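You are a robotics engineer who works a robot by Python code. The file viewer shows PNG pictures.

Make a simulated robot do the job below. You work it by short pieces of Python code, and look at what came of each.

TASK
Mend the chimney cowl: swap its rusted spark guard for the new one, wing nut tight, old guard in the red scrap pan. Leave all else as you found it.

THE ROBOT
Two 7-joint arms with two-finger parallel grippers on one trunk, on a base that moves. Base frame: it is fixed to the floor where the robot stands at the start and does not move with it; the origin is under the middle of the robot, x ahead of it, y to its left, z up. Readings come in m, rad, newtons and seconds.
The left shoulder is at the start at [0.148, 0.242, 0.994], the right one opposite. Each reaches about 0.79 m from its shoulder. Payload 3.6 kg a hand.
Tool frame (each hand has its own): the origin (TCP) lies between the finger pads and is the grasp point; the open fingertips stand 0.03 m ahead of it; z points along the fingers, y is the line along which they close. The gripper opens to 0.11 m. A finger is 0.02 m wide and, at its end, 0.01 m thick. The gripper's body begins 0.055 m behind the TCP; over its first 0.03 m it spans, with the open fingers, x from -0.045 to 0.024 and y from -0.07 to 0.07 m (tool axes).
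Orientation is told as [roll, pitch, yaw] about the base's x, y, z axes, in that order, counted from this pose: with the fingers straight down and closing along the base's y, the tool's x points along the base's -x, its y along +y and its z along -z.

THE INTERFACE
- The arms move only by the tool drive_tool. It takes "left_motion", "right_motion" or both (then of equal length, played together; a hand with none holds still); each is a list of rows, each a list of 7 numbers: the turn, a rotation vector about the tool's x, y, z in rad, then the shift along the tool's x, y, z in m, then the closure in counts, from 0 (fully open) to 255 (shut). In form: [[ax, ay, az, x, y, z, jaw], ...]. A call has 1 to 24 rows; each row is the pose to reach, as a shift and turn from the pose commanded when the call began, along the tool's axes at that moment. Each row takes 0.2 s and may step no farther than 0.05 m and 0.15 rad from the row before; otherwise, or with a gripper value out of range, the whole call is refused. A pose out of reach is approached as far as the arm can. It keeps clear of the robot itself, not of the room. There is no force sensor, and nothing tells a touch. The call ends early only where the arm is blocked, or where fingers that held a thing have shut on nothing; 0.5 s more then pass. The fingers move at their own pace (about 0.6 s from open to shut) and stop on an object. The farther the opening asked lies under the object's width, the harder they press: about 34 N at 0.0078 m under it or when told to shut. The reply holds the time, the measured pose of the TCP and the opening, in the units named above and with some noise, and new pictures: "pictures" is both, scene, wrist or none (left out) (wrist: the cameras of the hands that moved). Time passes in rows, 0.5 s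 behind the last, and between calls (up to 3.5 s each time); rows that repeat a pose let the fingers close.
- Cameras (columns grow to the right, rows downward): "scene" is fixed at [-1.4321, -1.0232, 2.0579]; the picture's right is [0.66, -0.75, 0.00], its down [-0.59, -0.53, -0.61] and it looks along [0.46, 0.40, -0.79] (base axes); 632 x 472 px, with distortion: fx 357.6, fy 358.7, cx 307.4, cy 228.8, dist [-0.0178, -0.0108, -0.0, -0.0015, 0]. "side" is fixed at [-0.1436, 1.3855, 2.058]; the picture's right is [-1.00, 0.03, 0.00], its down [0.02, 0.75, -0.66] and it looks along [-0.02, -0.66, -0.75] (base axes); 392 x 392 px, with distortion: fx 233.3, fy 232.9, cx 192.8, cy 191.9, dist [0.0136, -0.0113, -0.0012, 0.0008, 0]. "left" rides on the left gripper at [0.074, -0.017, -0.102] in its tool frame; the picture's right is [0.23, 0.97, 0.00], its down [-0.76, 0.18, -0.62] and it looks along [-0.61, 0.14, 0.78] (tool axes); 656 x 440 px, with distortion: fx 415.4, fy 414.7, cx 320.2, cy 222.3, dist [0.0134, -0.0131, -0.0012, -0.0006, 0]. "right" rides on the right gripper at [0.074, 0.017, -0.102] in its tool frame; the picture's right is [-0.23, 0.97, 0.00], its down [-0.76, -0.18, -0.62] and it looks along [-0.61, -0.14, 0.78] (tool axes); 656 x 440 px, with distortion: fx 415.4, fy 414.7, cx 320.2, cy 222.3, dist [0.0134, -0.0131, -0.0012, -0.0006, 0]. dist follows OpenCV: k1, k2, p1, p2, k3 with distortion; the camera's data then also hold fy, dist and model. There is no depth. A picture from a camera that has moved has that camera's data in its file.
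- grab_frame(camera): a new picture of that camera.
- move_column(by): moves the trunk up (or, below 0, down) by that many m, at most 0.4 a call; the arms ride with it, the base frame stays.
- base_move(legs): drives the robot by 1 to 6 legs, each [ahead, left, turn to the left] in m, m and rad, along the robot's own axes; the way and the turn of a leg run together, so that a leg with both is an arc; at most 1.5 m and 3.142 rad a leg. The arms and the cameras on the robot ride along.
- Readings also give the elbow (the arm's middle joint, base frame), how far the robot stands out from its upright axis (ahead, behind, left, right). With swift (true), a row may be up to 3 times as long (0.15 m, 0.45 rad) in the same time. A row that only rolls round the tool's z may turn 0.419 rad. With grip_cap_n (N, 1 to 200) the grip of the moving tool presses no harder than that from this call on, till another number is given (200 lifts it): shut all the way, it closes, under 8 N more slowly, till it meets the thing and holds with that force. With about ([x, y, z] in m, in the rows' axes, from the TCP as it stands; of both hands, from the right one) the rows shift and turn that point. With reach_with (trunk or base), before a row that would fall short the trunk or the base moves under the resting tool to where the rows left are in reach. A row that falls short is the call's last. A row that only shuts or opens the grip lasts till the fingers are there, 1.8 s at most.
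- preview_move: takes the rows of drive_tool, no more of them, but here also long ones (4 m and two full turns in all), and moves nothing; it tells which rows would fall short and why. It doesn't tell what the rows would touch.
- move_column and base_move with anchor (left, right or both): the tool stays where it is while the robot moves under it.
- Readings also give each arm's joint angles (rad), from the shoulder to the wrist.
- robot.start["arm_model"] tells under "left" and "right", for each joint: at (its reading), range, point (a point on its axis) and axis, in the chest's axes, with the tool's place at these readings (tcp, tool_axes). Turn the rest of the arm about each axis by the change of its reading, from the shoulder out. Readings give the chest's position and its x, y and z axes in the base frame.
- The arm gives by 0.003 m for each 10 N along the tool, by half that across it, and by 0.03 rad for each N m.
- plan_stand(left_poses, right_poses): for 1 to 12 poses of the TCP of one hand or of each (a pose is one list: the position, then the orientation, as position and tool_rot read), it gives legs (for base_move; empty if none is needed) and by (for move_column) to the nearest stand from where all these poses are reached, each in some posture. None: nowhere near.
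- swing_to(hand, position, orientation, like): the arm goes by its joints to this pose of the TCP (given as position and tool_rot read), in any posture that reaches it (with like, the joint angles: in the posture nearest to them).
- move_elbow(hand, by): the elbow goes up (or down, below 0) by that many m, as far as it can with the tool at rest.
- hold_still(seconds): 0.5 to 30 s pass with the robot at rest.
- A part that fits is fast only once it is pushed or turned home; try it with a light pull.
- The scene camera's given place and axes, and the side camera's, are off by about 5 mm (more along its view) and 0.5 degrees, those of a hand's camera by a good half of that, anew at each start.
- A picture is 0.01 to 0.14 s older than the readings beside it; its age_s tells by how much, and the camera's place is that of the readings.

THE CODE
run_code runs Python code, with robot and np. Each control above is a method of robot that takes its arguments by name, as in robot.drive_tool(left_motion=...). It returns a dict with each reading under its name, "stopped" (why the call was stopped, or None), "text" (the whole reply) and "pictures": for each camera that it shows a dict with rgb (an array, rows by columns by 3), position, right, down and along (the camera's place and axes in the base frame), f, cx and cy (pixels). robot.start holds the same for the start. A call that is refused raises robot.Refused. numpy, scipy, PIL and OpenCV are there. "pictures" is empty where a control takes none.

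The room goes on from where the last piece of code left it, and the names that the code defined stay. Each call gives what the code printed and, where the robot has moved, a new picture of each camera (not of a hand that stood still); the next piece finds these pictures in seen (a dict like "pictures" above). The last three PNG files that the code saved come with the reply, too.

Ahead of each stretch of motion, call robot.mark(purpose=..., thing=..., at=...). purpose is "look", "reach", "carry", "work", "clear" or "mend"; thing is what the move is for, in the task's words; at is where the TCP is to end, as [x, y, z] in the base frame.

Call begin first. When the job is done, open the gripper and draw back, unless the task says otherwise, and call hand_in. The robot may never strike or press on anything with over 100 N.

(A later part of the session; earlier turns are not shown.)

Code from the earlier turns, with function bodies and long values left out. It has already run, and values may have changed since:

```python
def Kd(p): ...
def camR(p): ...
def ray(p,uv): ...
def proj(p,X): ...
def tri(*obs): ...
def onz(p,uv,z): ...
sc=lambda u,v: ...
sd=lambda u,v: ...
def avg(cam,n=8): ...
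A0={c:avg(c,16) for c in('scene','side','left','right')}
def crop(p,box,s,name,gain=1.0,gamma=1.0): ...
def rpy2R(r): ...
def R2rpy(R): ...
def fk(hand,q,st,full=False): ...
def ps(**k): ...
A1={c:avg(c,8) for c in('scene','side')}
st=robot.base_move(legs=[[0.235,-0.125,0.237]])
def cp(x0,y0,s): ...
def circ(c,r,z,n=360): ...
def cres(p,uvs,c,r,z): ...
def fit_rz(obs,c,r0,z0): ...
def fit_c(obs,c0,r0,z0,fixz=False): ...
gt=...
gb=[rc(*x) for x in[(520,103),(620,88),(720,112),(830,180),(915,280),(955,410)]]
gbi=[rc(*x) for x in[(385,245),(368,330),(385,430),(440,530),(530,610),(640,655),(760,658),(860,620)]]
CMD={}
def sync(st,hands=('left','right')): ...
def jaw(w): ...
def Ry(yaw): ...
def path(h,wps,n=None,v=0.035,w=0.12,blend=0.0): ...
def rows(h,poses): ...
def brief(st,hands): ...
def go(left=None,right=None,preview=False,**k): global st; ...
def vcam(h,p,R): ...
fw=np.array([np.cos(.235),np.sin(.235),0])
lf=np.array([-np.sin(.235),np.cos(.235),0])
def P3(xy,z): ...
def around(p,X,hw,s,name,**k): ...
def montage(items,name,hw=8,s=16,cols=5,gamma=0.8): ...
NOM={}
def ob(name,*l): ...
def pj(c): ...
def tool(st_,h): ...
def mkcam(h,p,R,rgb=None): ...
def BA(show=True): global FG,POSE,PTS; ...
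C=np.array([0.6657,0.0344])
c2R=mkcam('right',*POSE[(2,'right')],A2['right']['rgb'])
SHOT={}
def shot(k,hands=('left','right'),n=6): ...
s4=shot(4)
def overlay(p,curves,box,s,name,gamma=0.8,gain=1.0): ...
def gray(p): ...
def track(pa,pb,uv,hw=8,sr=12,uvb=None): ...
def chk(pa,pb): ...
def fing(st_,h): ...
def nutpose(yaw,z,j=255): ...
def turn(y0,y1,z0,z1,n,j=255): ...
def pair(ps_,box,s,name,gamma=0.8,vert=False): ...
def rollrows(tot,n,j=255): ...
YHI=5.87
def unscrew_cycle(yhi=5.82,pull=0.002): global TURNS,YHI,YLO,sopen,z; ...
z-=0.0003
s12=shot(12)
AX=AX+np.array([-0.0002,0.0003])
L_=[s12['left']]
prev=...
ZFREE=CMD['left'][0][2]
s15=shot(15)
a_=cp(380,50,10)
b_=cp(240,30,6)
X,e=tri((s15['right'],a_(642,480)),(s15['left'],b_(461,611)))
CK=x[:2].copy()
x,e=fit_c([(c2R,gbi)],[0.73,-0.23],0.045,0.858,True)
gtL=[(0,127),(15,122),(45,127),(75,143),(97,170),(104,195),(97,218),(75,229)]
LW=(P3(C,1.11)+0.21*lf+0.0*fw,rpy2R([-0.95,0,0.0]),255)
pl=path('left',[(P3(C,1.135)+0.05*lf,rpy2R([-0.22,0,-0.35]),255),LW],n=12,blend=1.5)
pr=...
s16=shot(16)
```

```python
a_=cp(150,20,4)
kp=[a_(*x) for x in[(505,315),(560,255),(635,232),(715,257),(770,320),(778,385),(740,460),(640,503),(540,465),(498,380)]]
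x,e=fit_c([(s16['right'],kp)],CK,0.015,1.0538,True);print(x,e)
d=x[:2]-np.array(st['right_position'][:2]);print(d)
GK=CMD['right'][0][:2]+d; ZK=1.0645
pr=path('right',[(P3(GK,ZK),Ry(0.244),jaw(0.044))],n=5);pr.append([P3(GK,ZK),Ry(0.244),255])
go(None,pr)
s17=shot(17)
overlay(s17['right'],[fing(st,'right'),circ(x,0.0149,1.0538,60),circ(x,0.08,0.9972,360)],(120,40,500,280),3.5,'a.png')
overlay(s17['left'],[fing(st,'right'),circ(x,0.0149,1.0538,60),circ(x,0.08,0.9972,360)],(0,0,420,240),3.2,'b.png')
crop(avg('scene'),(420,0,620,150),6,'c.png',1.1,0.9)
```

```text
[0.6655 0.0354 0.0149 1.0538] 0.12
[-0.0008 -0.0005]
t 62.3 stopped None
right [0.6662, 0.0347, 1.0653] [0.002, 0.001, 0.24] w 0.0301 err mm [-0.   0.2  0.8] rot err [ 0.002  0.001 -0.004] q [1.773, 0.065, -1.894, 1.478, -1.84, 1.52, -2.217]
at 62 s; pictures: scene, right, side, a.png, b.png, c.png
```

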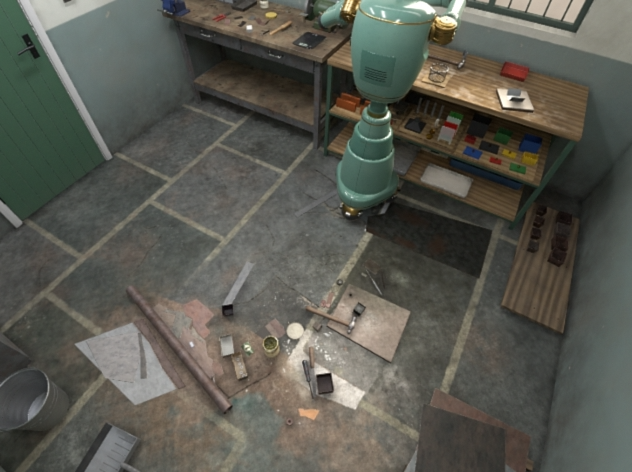

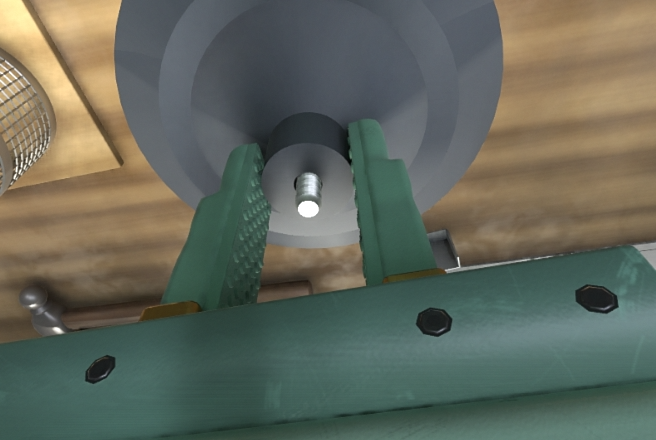

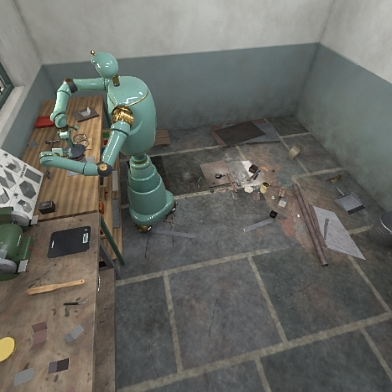

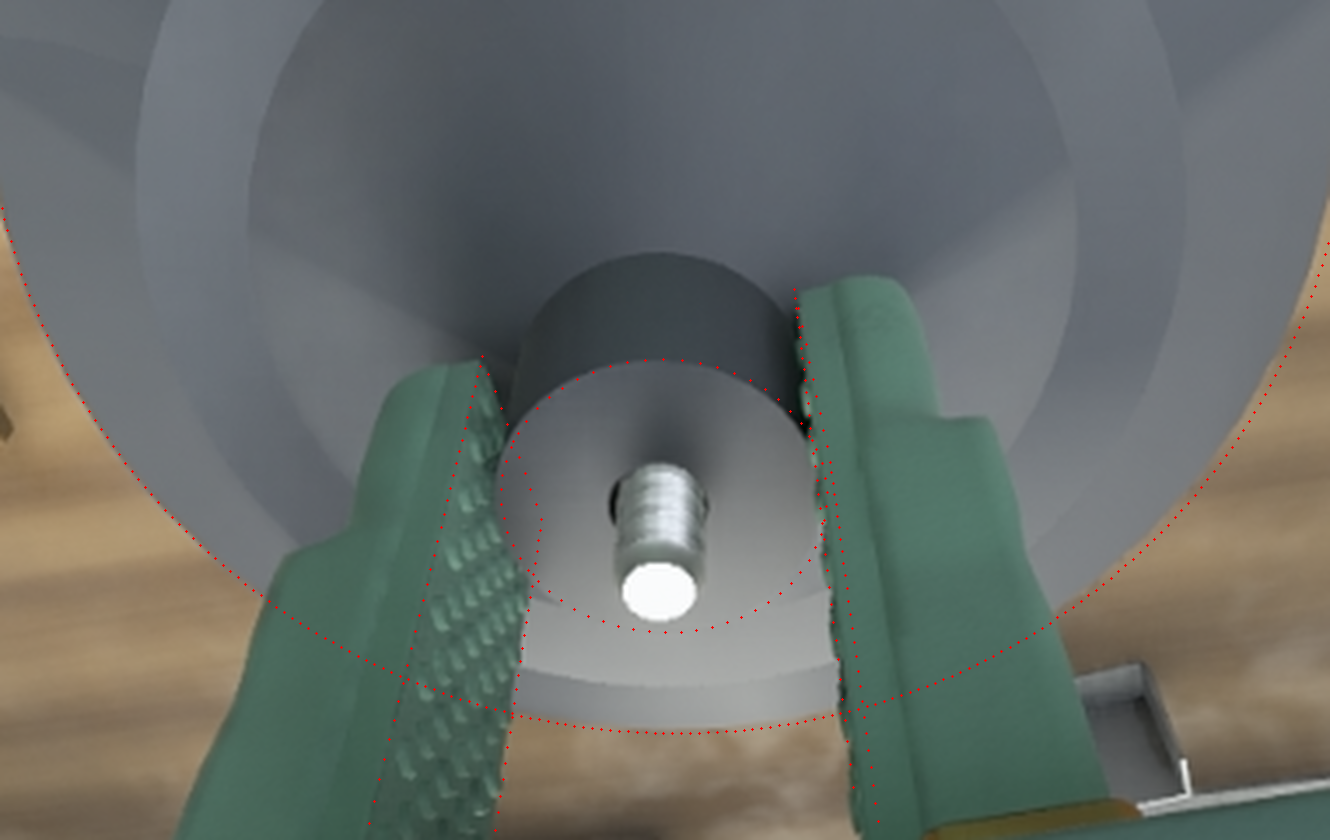

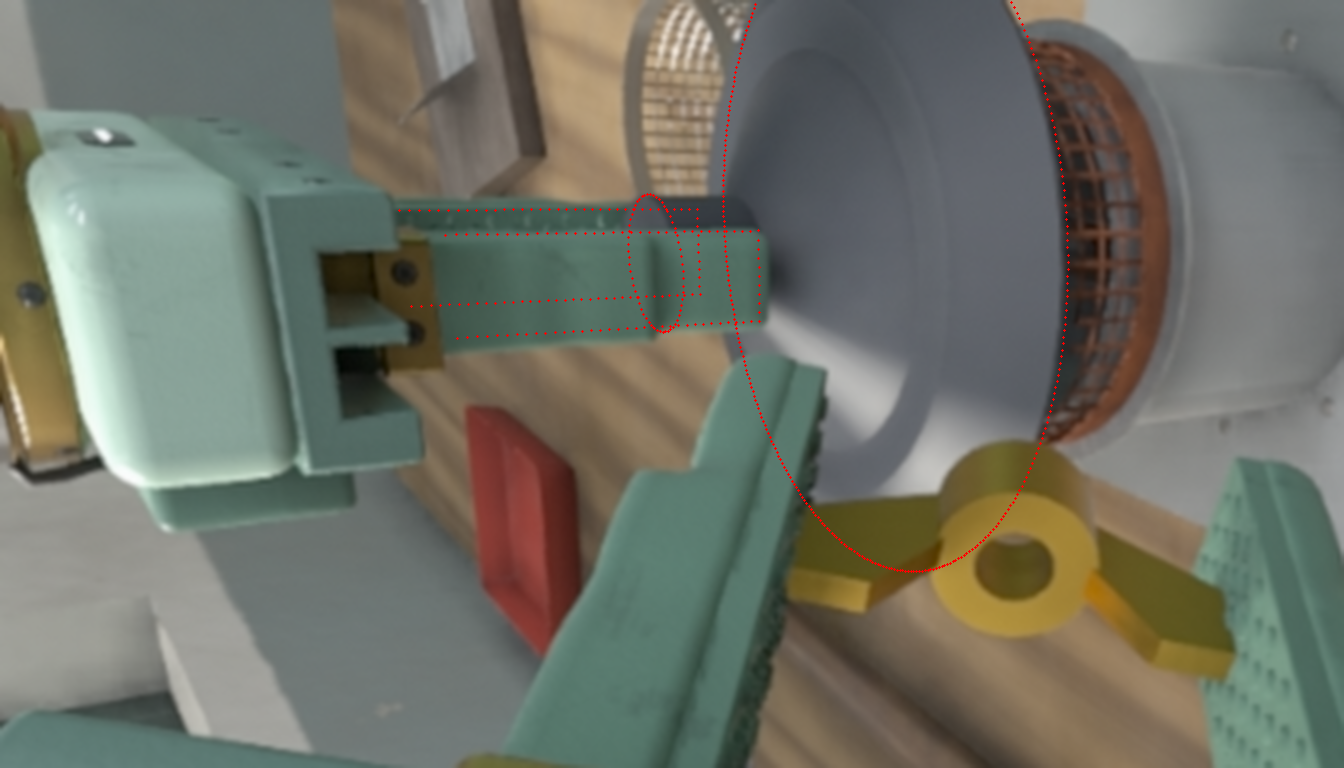

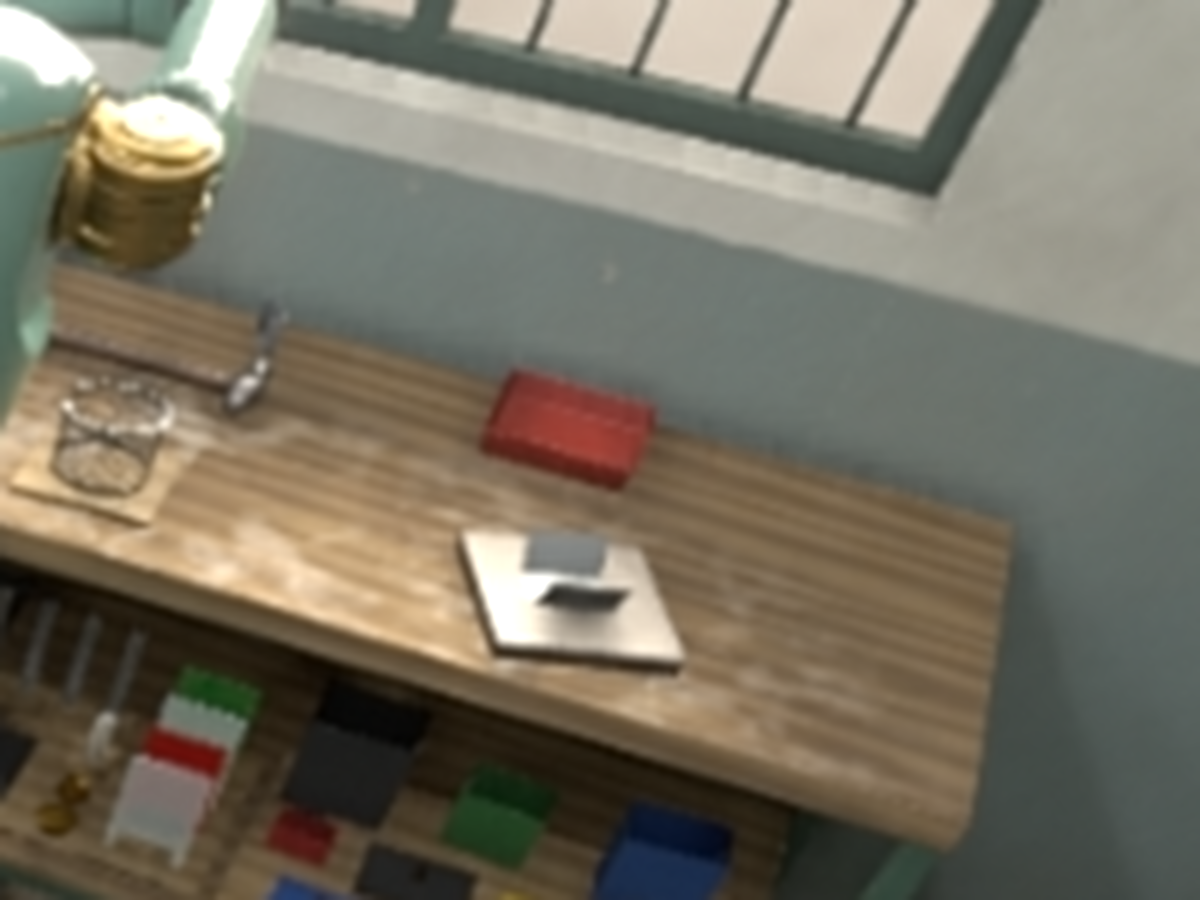

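```python
robot.mark(purpose='carry',thing='cowl cap',at=[0.79,-0.43,0.92])
go(None,path('right',[(P3(GK,ZK+0.10),Ry(0.244),255)],n=8))
s18=shot(18)
c_=cp(420,0,6);b_=cp(0,0,3.2)
def bf(X): return np.round([X@fw,X@lf,X[2]],3)
SC=A1['scene']
for n,uv in[('gboard NR',(150,520)),('gboard FR',(190,455)),('blk FL',(463,533)),('blk NL',(497,652)),('edge',(300,600)),('hammer',(230,410)),('wall',(400,355))]: print(n,bf(onz(SC,c_(*uv),0.853)))
for n,u1,u2,u3 in[('pan NR top',(625,468),(467,408),sd(330,275)),('pan NL top',(482,425),(503,408),sd(305,358)),('pan FL top',(513,370),(545,655),sd(133,368)),('pan FR top',(657,403),(484,585),sd(165,285))]:
    X,e=tri((SC,c_(*u1)),(s17['left'],b_(*u2)),(A0['side'],u3));print(n,X,bf(X),e)
X,e=tri((SC,c_(928,228)),(s17['left'],b_(158,622)),(A0['side'],(24.5,86)));print('sill',bf(X),e)
X,e=tri((SC,c_(935,195)),(s17['left'],b_(168,695)),(A0['side'],(13,86)));print('frame',bf(X),e)
crop(s18['left'],(80,0,460,200),3.5,'b.png',1.1,0.8)
print(track(s17['right'],s18['right'],(308,125),18,6),track(s17['right'],s18['right'],(455,100),14,6))
```

```text
t 64.3 stopped None
right [0.6677, 0.0335, 1.165] [0.002, 0.002, 0.24] w 0.0301 err mm [ 1.5 -1.   0.5] rot err [ 0.001  0.002 -0.004] q [1.96, 0.08, -1.817, 1.471, -1.726, 1.677, -2.328]
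gboard NR [ 0.561 -0.458  0.853]
gboard FR [ 0.709 -0.463  0.853]
blk FL [ 0.697 -0.75   0.853]
blk NL [ 0.495 -0.817  0.853]
edge [ 0.49  -0.627  0.853]
hammer [ 0.824 -0.479  0.853]
wall [ 1.044 -0.622  0.853]
pan NR top [ 1.0841 -0.6515  0.8748] [ 0.903 -0.886  0.875] [[1.6, -2.1], [2.1, -1.5], [0.5, 0.8]]
pan NL top [ 1.0307 -0.5045  0.8872] [ 0.885 -0.731  0.887] [[0.8, -1.9], [7.4, 9.2], [2.9, -1.0]]
pan FL top [ 1.2076 -0.4788  0.8761] [ 1.063 -0.747  0.876] [[1.8, -2.4], [2.8, 0.7], [1.6, 0.9]]
pan FR top [ 1.2408 -0.6285  0.8763] [ 1.06  -0.9    0.876] [[1.5, -1.9], [0.7, -0.2], [1.0, 1.1]]
sill [ 1.107 -1.065  1.092] [[1.6, -2.8], [2.3, -3.9], [-0.1, 1.1]]
frame [ 1.188 -1.069  1.098] [[2.0, -3.2], [2.6, -0.4], [1.4, 1.3]]
[-1.26 -0.58  0.94] [-6.   6.   0.6]
at 64 s; pictures: scene, right, side, b.png
```

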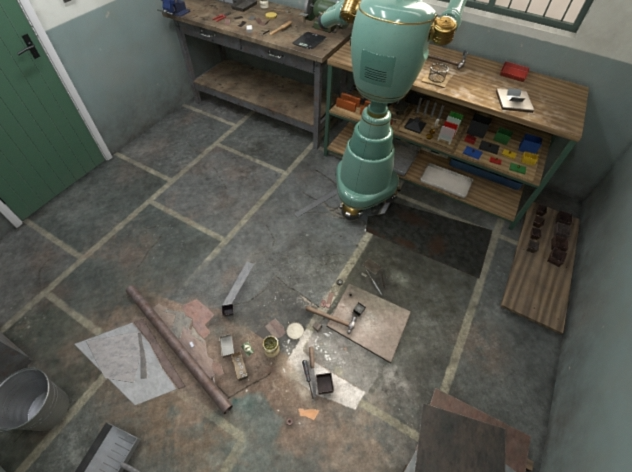

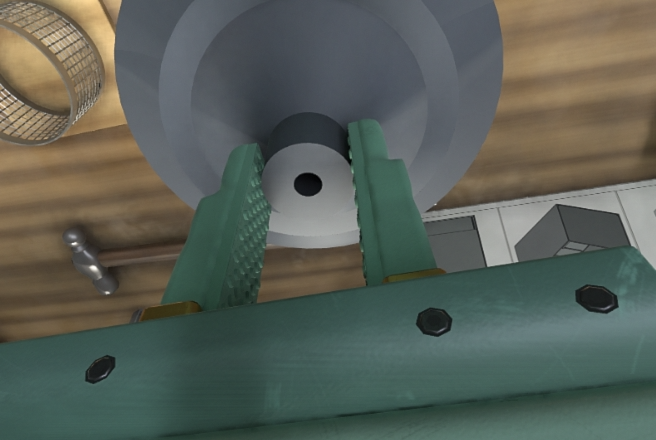

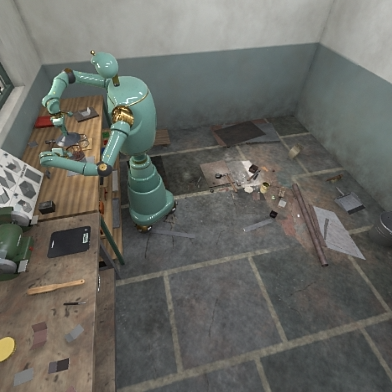

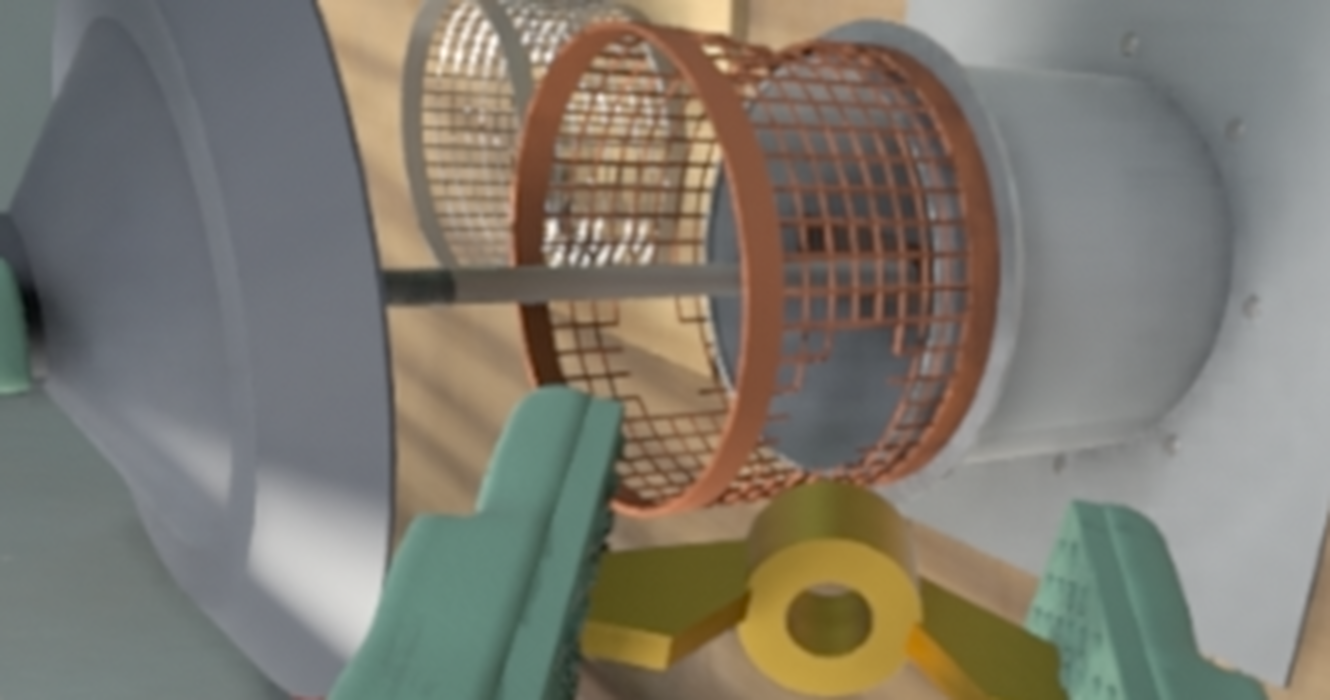

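```python
CP=(0.66*fw-0.60*lf)[:2]; YC=-0.45
pr=path('right',[(P3(CP,1.15)+0.16*lf,Ry(-0.2),255),(P3(CP,1.03),Ry(YC),255),(P3(CP,0.934),Ry(YC),255)],n=20,blend=2.0)
pr+=[[P3(CP,zz),Ry(YC),255] for zz in(0.926,0.9215,0.9195)]
go(None,pr,preview=True)
go(None,pr)
s19=shot(19)
crop(s19['left'],(150,0,460,200),4.3,'b.png',1.1,0.8)
print(track(s18['right'],s19['right'],(308,184),18,6))
```

```text
every row is in reach
t 69.1 stopped None
right [0.7793, -0.43, 0.9208] [0.004, 0.002, -0.449] w 0.0301 err mm [-2.3 -0.2  1.3] rot err [0.004 0.    0.001] q [1.59, 1.093, -2.15, 1.477, -1.833, 1.117, -2.374]
[ 0.13 -0.11  0.97]
at 69 s; pictures: scene, right, side, b.png
```

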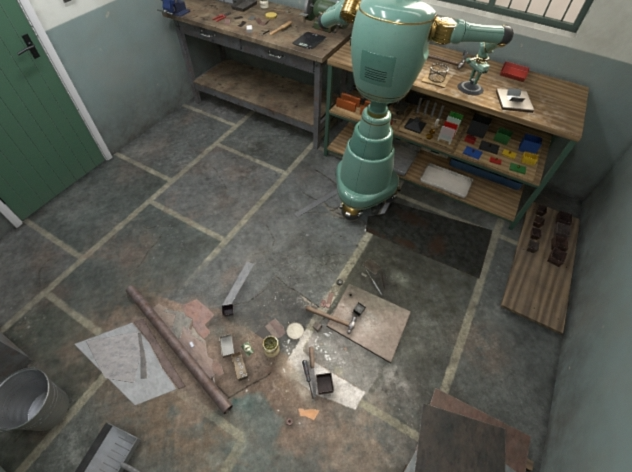

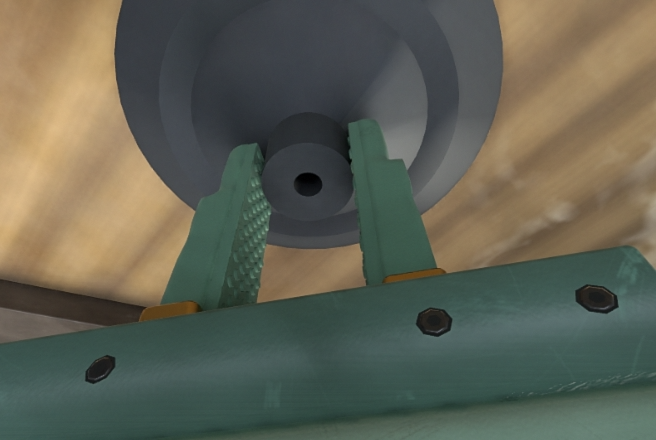

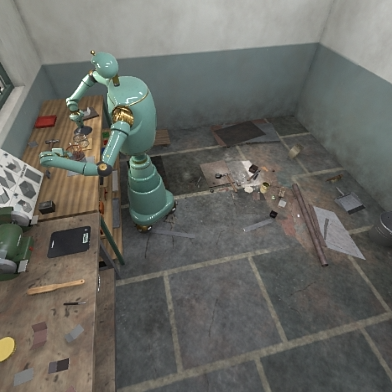

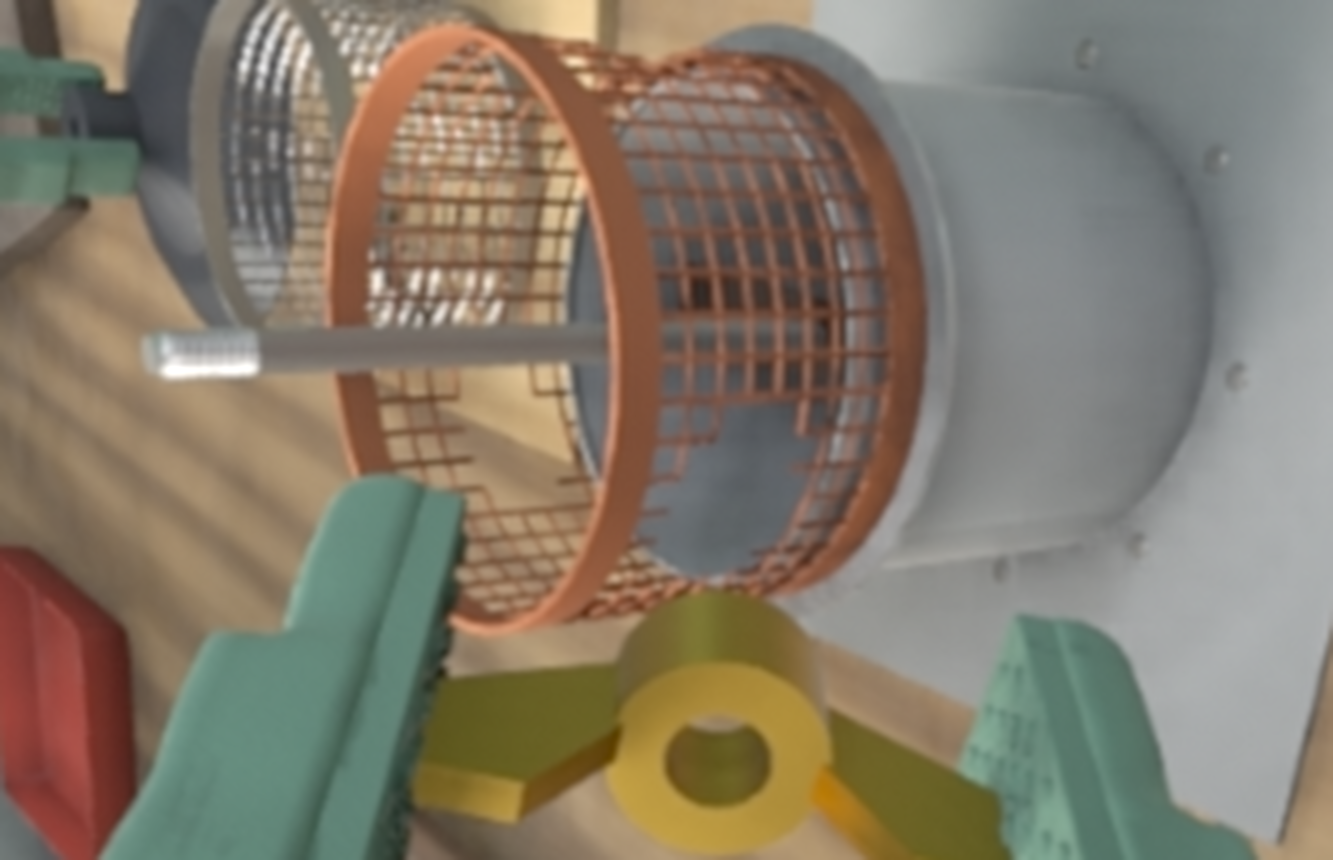

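```python
b_=cp(150,0,4.3)
ogL=[b_(*x) for x in[(455,25),(400,55),(355,120),(328,230),(330,350),(345,450),(460,625),(500,635)]]
ogLi=[b_(*x) for x in[(490,42),(535,95),(575,180),(603,290),(607,400),(597,500),(565,580),(520,620)]]
C1=np.array([0.6658,0.0352])
print(fit_rz([(s19['left'],ogL)],C1,0.053,1.01),fit_rz([(s19['left'],ogLi)],C1,0.053,1.01))
robot.mark(purpose='clear',thing='cowl cap',at=P3(CP,0.99).tolist())
go(None,[[P3(CP,0.9195),Ry(YC),jaw(0.05)]])
s20=shot(20,('right',));print(track(s19['right'],s20['right'],(308,184),18,6))
YG=0.235-np.pi/2; RW_=0.0522
def pinch(c,zz,yaw=YG,j=255,r=RW_): R=Ry(yaw); return [P3(c,zz)-R[:,1]*r,R,j]
tgt=pinch(C1,1.075,j=jaw(0.03))
pr=path('right',[(P3(CP,1.02),Ry(YC-0.1),jaw(0.05)),(tgt[0]-0.12*lf+[0,0,0.03],Ry(YG+0.1),jaw(0.032)),tgt],n=19,blend=1.5)
go(None,pr,preview=True)
robot.mark(purpose='reach',thing='rusted spark guard',at=pinch(C1,1.022)[0].tolist())
go(None,pr)
s21=shot(21)
overlay(s21['right'],[fing(st,'right'),circ(C1,0.0533,1.01,200),circ(C1,0.058,0.94,200),circ(C1,0.0032,1.068,20)],(200,0,600,260),3.4,'a.png')
```

```text
(array([0.0523, 1.0108]), np.float64(0.55)) (array([0.0519, 1.0118]), np.float64(0.49))
t 69.7 stopped None
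right [0.7809, -0.4317, 0.9192] [0.002, 0.0, -0.449] w 0.0498 err mm [-0.7 -1.9 -0.3] rot err [ 0.002 -0.001  0.001] q [1.588, 1.093, -2.15, 1.477, -1.834, 1.114, -2.374]
[ 1.12 -0.02  0.99]
every row is in reach
t 74.1 stopped None
right [0.6163, 0.0249, 1.0782] [0.001, 0.002, -1.333] w 0.0312 err mm [1.3 1.9 3.2] rot err [ 0.002 -0.001  0.003] q [1.709, 0.113, -1.768, 1.688, -2.012, 1.651, -0.501]
at 74 s; pictures: scene, right, side, a.png
```

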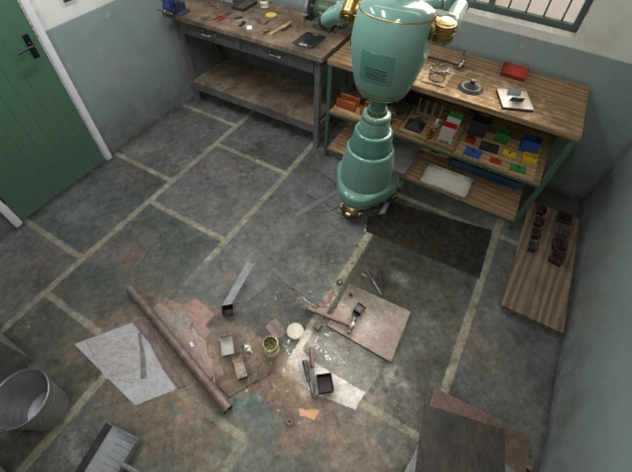

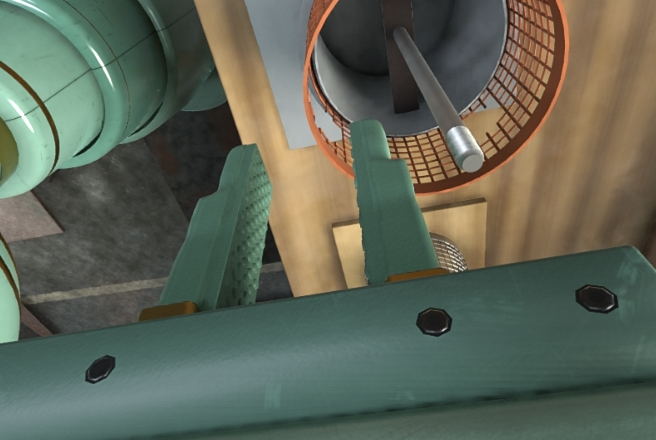

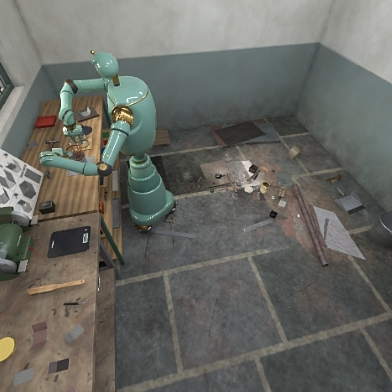

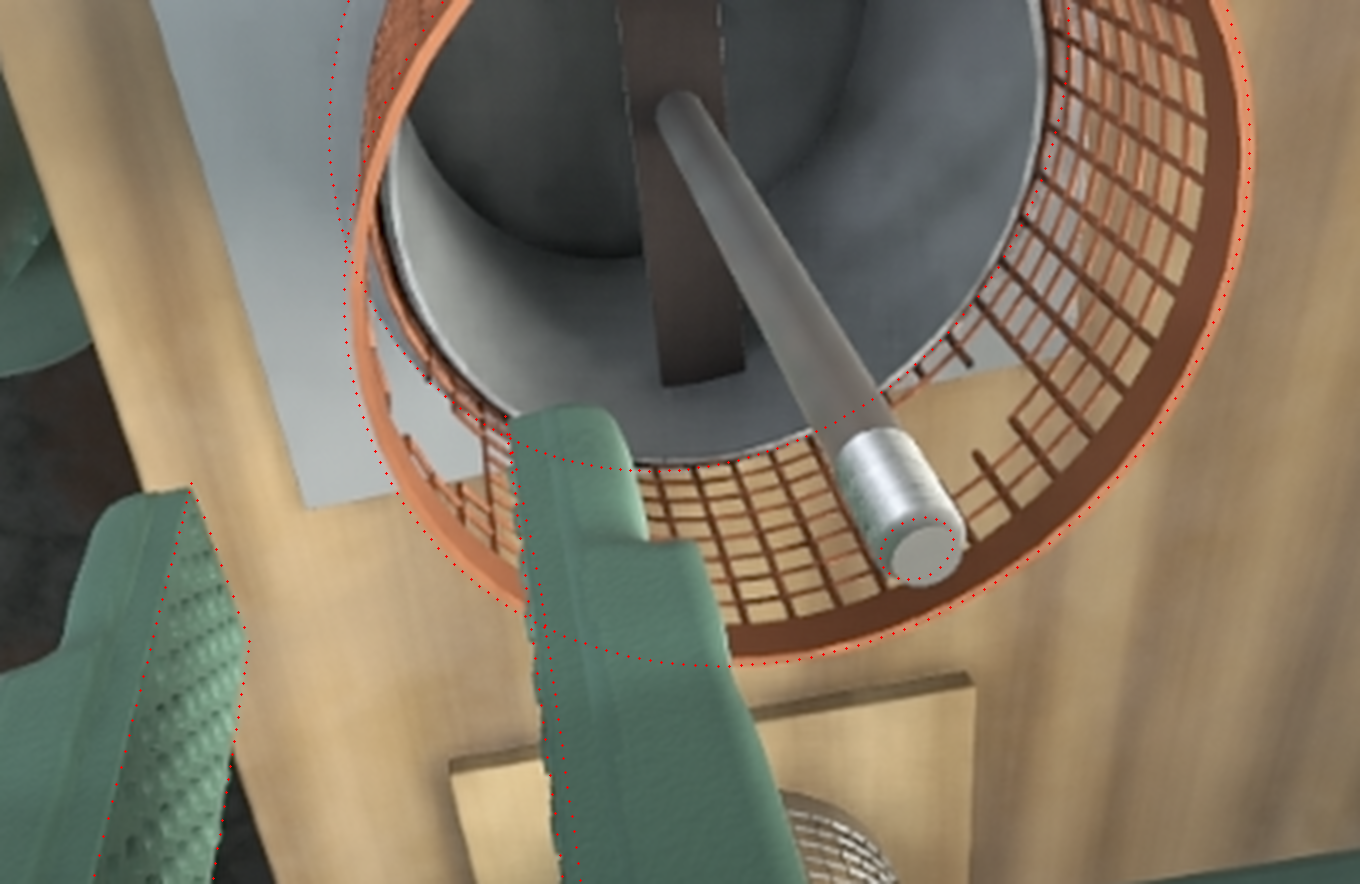

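```python
a_=cp(200,0,3.4)
og=[a_(*x) for x in[(445,5),(392,100),(360,200),(353,310),(375,430),(430,520),(500,595),(760,664),(860,645),(990,582),(1100,490),(1190,370),(1240,250),(1250,130),(1228,15)]]
x,e=fit_c([(s21['right'],og),(s21['left'],ogL)],C1,0.0525,1.0105);print(x,e)
x,e=fit_c([(s21['right'],og)],C1,0.0525,1.0105,True);print(x,e)
print('stud',tri((s21['right'],a_(922,553)),(s21['left'],b_(150,353))))
print('spigot top',fit_rz([(s21['right'],[a_(*x) for x in[(388,170),(393,260),(425,340),(480,400),(680,464),(780,447),(900,380),(980,295),(1030,190),(1046,70)]])],C1,0.05,0.955))
print(fk('right',st['right_joint angles'],st)[0],seen['right']['position']-rpy2R(st['right_tool_rot'])@NOM['right'][0],st['right_position'],st['chest position'])
def resync(h,k=0.75):
    CMD[h][0]=CMD[h][0]+k*(np.array(st[h+'_position'])-CMD[h][0])
resync('right')
RW_=0.0516; OG=x[:2].copy()
pr=path('right',[pinch(OG,1.024,j=jaw(0.018),r=RW_)],n=5)+[pinch(OG,1.024,r=RW_)]
go(None,pr,grip_cap_n=20)
s22=shot(22)
overlay(s22['right'],[fing(st,'right'),circ(OG,0.0525,1.0105,200),circ(C1,0.0032,1.068,20)],(220,0,656,300),3,'a.png')
print(track(s21['left'],s22['left'],(188,82),8,6),track(s21['left'],s22['left'],(258,12),8,6),track(s21['left'],s22['left'],(437,87),8,6))
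```

```text
[0.6656 0.0358 0.0523 1.0116] 0.5
[0.6661 0.0356 0.0527 1.0105] 0.34
stud (array([0.6654, 0.0351, 1.0689]), [[-2.2, 0.4], [-0.1, 0.9]])
spigot top (array([0.0493, 0.9561]), np.float64(0.5))
[0.6142 0.0244 1.0775] [0.617  0.0249 1.0778] [0.6163, 0.0249, 1.0782] [0.2691, -0.0964, 1.3044]
t 76.4 stopped None
right [0.6165, 0.0224, 1.0232] [0.0, 0.003, -1.337] w 0.0024 err mm [ 0.5 -1.1 -0.8] rot err [ 0.003  0.001 -0.001] q [1.609, 0.11, -1.831, 1.663, -2.08, 1.564, -0.459]
[-0.73  0.3   0.85] [-4.49 -6.    0.31] [-0.24 -0.78  0.99]
at 76 s; pictures: scene, right, side, a.png
```

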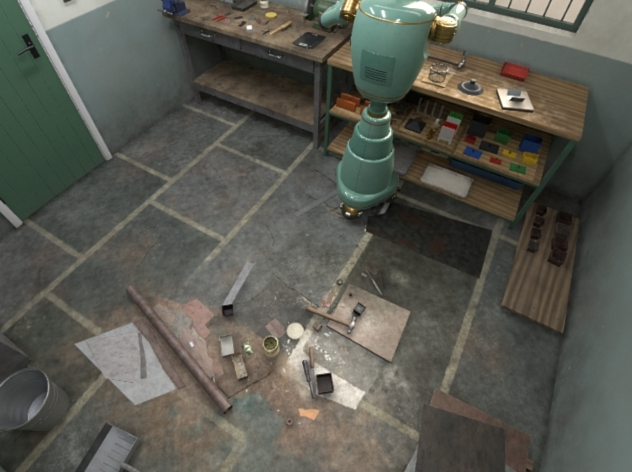

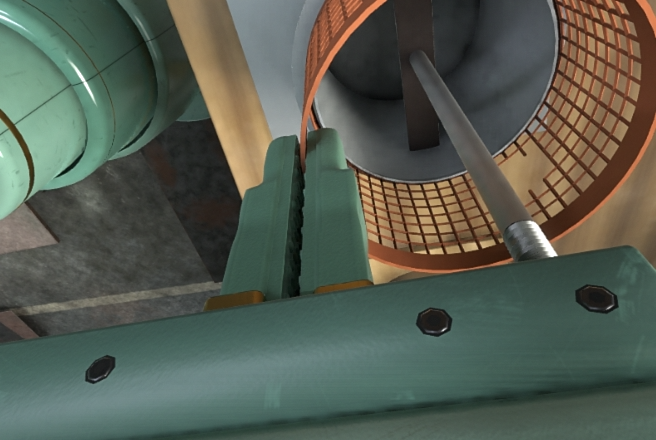

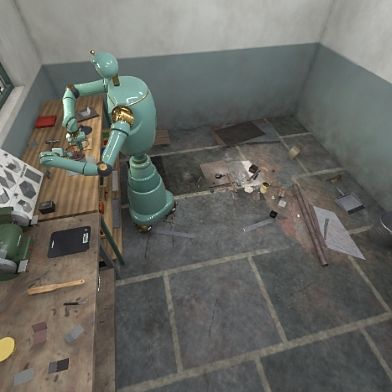

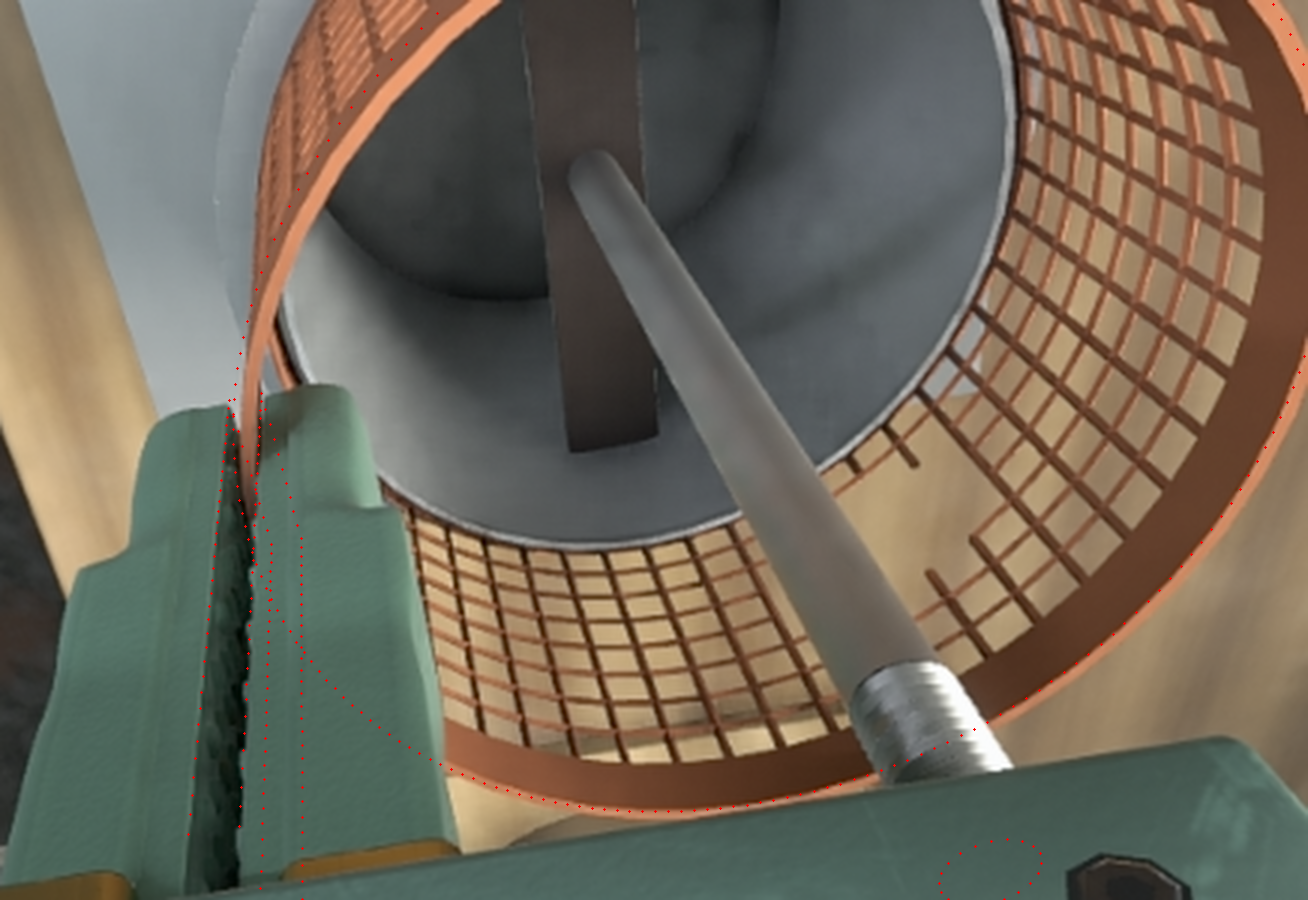

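```python
robot.mark(purpose='carry',thing='rusted spark guard',at=[1.10,-0.58,0.94])
go(None,[pinch(OG,1.024+d,r=RW_) for d in(0.002,0.006,0.012,0.02)])
s23=shot(23)
t_=track(s22['left'],s23['left'],(437,87),8,16);print(t_,track(s22['right'],s23['right'],(600,200),16,10))
if np.hypot(*t_[:2])<2.5 and t_[2]>0.8 and st['right_gripper_width']>0.0012:
    go(None,path('right',[pinch(OG,1.185,r=RW_)],n=7))
    s24=shot(24);print(track(s22['left'],s24['left'],(437,87),8,16),track(s22['right'],s24['right'],(600,200),16,10))
    crop(s24['left'],(150,0,460,200),4.3,'b.png',1.1,0.8)
crop(s23['left'],(150,0,460,200),4.3,'a.png',1.1,0.8)
```

```text
t 77.6 stopped None
right [0.6138, 0.0221, 1.0427] [-0.002, 0.005, -1.337] w 0.0024 err mm [-2.2 -1.4 -1.3] rot err [ 0.004  0.003 -0.001] q [1.646, 0.112, -1.81, 1.682, -2.054, 1.59, -0.463]
[0.17 0.31 1.  ] [-0.25 -0.24  0.96]
t 79.4 stopped None
right [0.6153, 0.0211, 1.1817] [0.0, 0.005, -1.337] w 0.0024 err mm [-0.7 -2.4 -3.3] rot err [ 0.005  0.001 -0.001] q [1.916, 0.138, -1.663, 1.686, -1.857, 1.796, -0.599]
[0.04 0.03 1.  ] [-2.05  0.92  0.62]
at 79 s; pictures: scene, right, side, b.png, a.png
```

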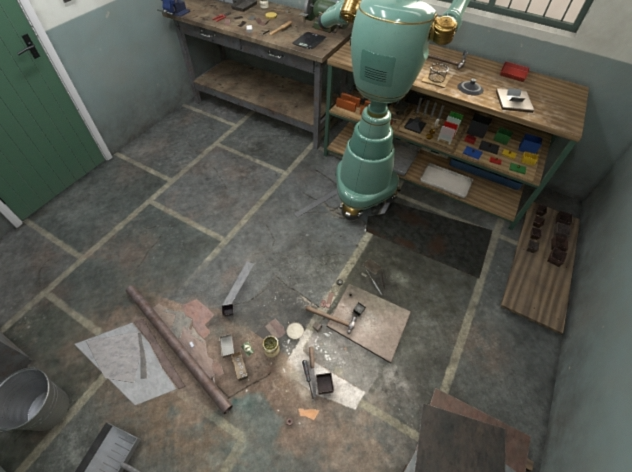

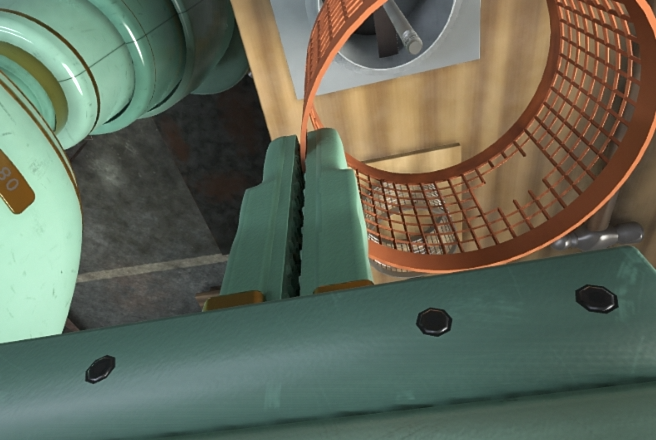

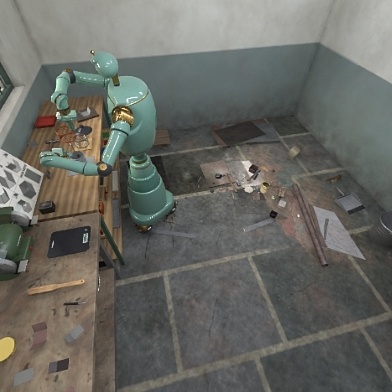

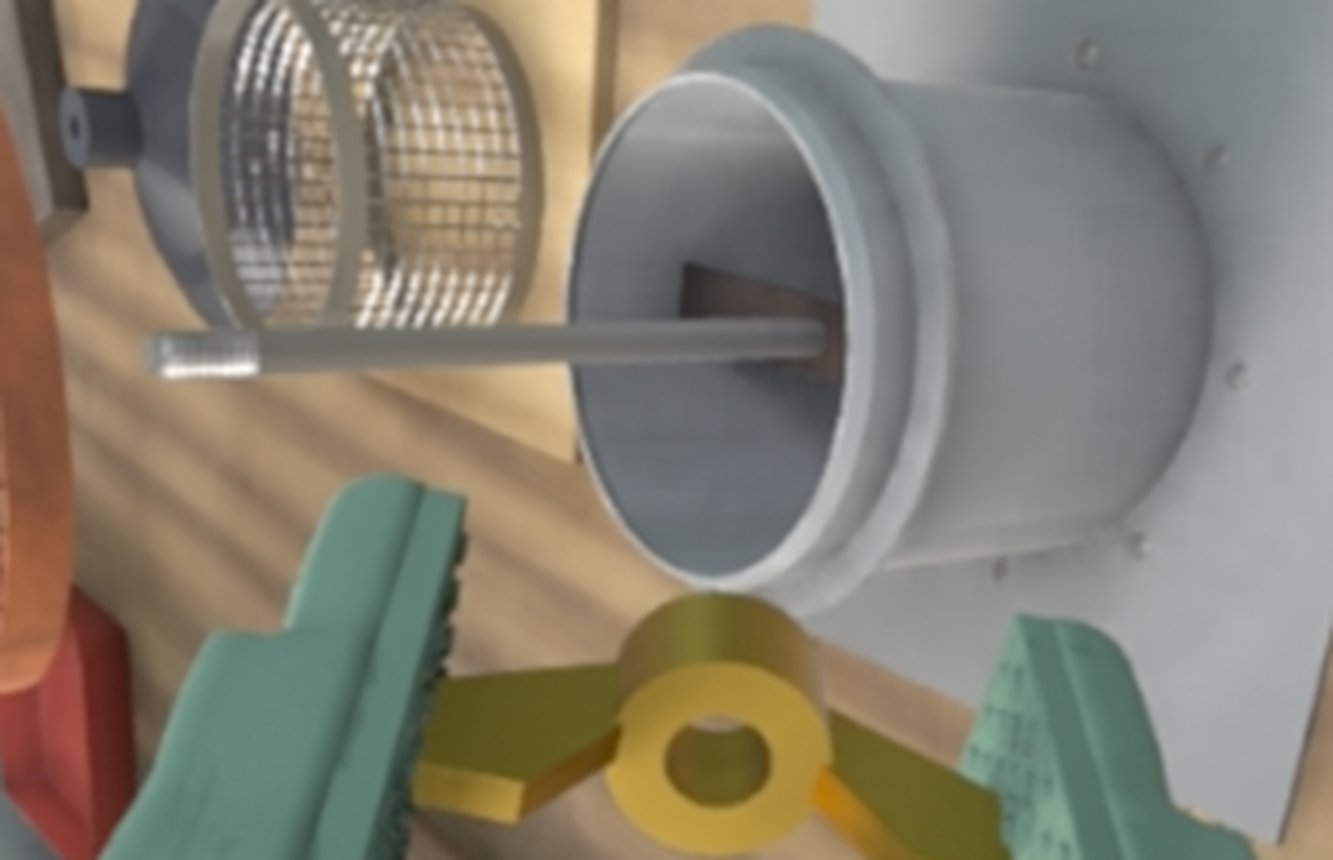

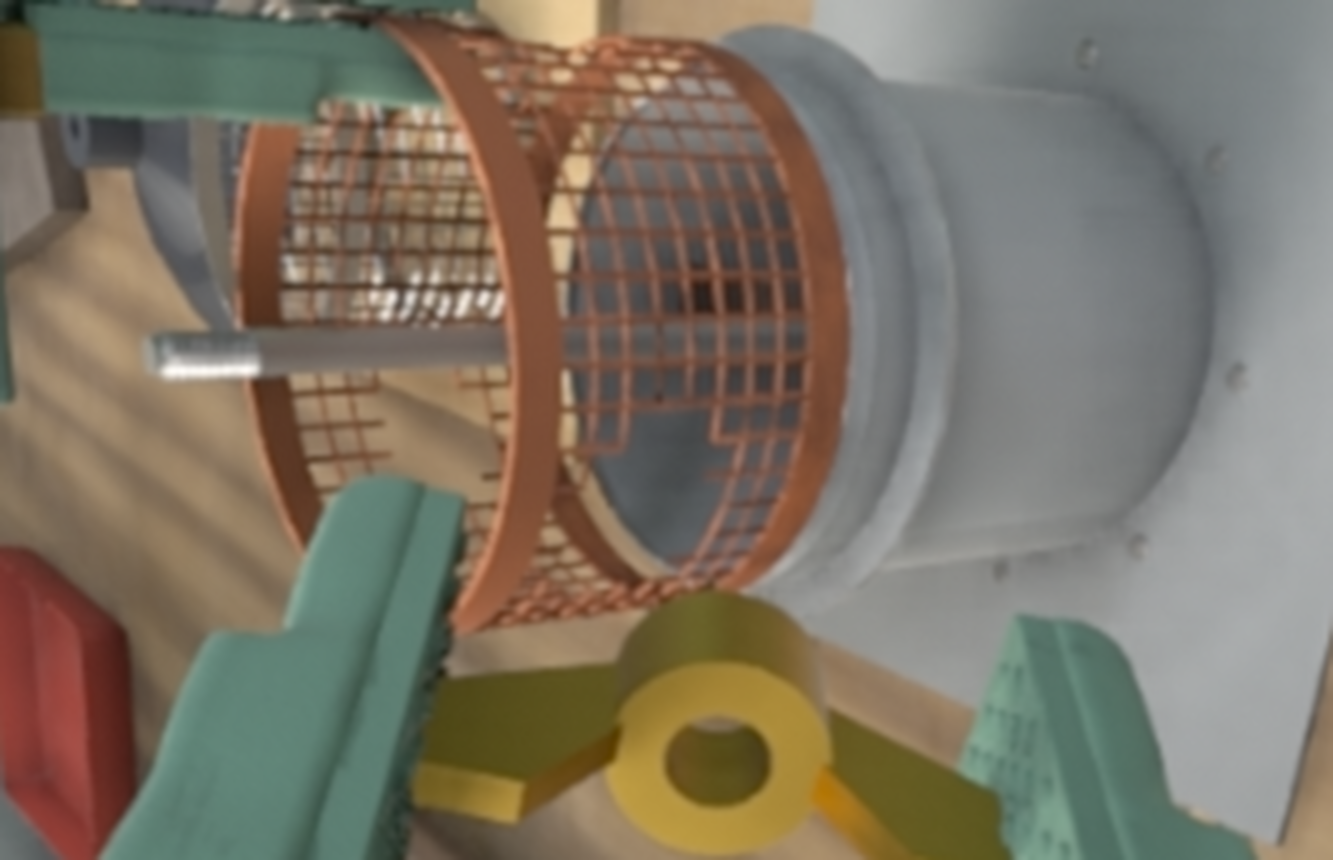

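```python
HOME=np.array(st['robot x, y, heading']); print(HOME)
def leg_to(goal):
    x,y,h=st['robot x, y, heading'];th=goal[2]-h;d=np.array(goal[:2])-[x,y];a=-(h+th/2)
    v=np.array([[np.cos(a),-np.sin(a)],[np.sin(a),np.cos(a)]])@d/np.sinc(th/2/np.pi);return [float(v[0]),float(v[1]),float(th)]
G=np.r_[HOME[:2]-0.36*lf[:2],HOME[2]+0.68];lg=leg_to(G);print(lg)
def R2(a): return np.array([[np.cos(a),-np.sin(a)],[np.sin(a),np.cos(a)]])
lrel=R2(-HOME[2])@(np.array(st['left_position'][:2])-HOME[:2])
print([round(float(np.linalg.norm(HOME[:2]+R2(HOME[2]+lg[2]*t/2)@np.array(lg[:2])*t*np.sinc(lg[2]*t/2/np.pi)+R2(HOME[2]+lg[2]*t)@lrel-C1)),3) for t in np.linspace(0,1,8)])
st=robot.base_move(legs=[lg]);print(st['text']);sync(st)
PAN=(0.98*fw-0.818*lf)[:2]
pr=path('right',[pinch(PAN,1.04,r=RW_)],v=0.04);print(len(pr))
go(None,pr[1::2]+[pinch(PAN,0.937,r=RW_)],preview=True)
```

```text
[ 0.2484 -0.094   0.244 ]
[-0.12550917991344734, -0.3449043035194414, 0.68]
[0.209, 0.204, 0.204, 0.208, 0.216, 0.227, 0.241, 0.258]
time: 82.3
left_position: [0.4068, 0.044, 1.1074]
left_tool_rot: [-0.946, 0.004, 0.679]
left_gripper_width: 0.0449
left_joint angles: [0.74, 0.831, -0.482, 1.602, -1.883, 2.035, 2.782]
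left_elbow: [0.0844, -0.0051, 1.1464]
right_position: [0.5438, -0.1227, 1.18]
right_tool_rot: [-0.003, 0.004, -0.663]
right_gripper_width: 0.0024
right_joint angles: [1.916, 0.154, -1.66, 1.707, -1.859, 1.794, -0.59]
right_elbow: [0.7473, -0.3325, 1.3891]
trunk travel left (down, up): [-0.417, 0.346]
robot x, y, heading: [0.3313, -0.4445, 0.916]
stands out: [0.524, 0.315, 0.539, 0.314]
chest position: [0.346, -0.4252, 1.3029]
chest axes: [[0.6056, 0.7931, -0.0655], [-0.7948, 0.6069, -0.0003], [0.0395, 0.0523, 0.9979]]
21
every row is in reach
at 82 s; pictures: scene, right, left, side
```

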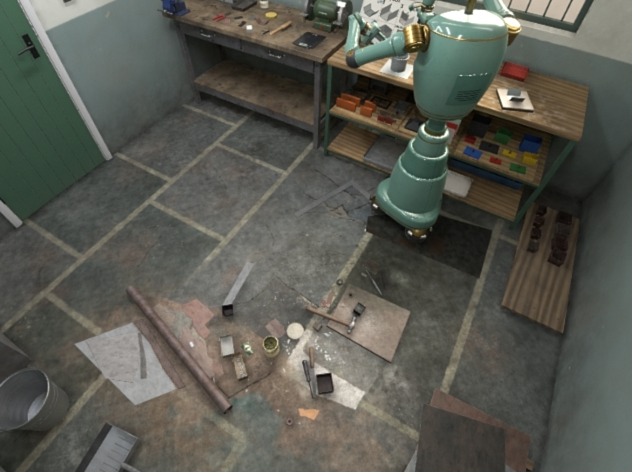

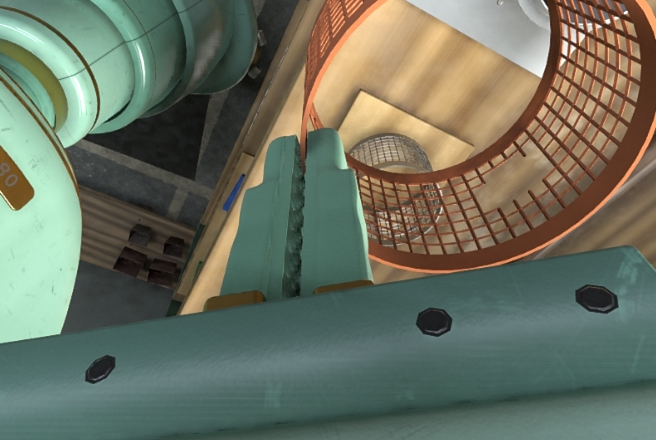

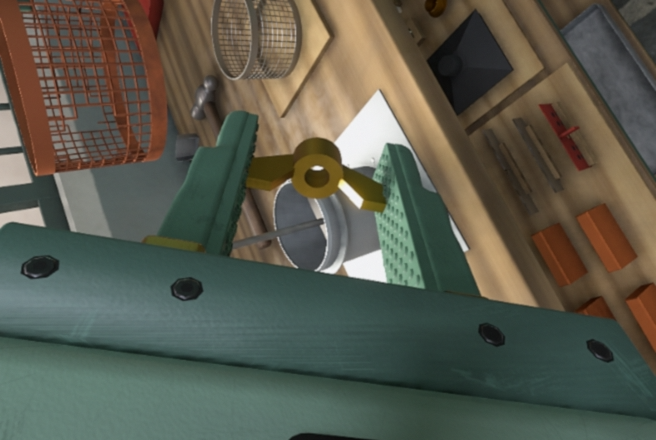

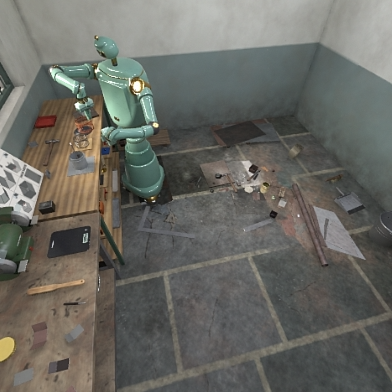

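```python
s25=shot(25)
go(None,pr)
s26=shot(26,('right',))
crop(s26['right'],(220,0,656,300),3,'a.png',1.1,0.8)
sc26=avg('scene');sd26=avg('side');crop(sd26,(15,85,85,145),14,'b.png',1.1,0.8)
```

```text
t 87.6 stopped None
right [1.0925, -0.583, 1.0383] [0.002, -0.003, -1.337] w 0.0024 err mm [-0.8 -3.7 -1.7] rot err [-0.002 -0.003 -0.001] q [1.803, 1.447, -2.054, 1.058, -1.854, 1.553, -1.761]
at 88 s; pictures: scene, right, side, a.png, b.png
```

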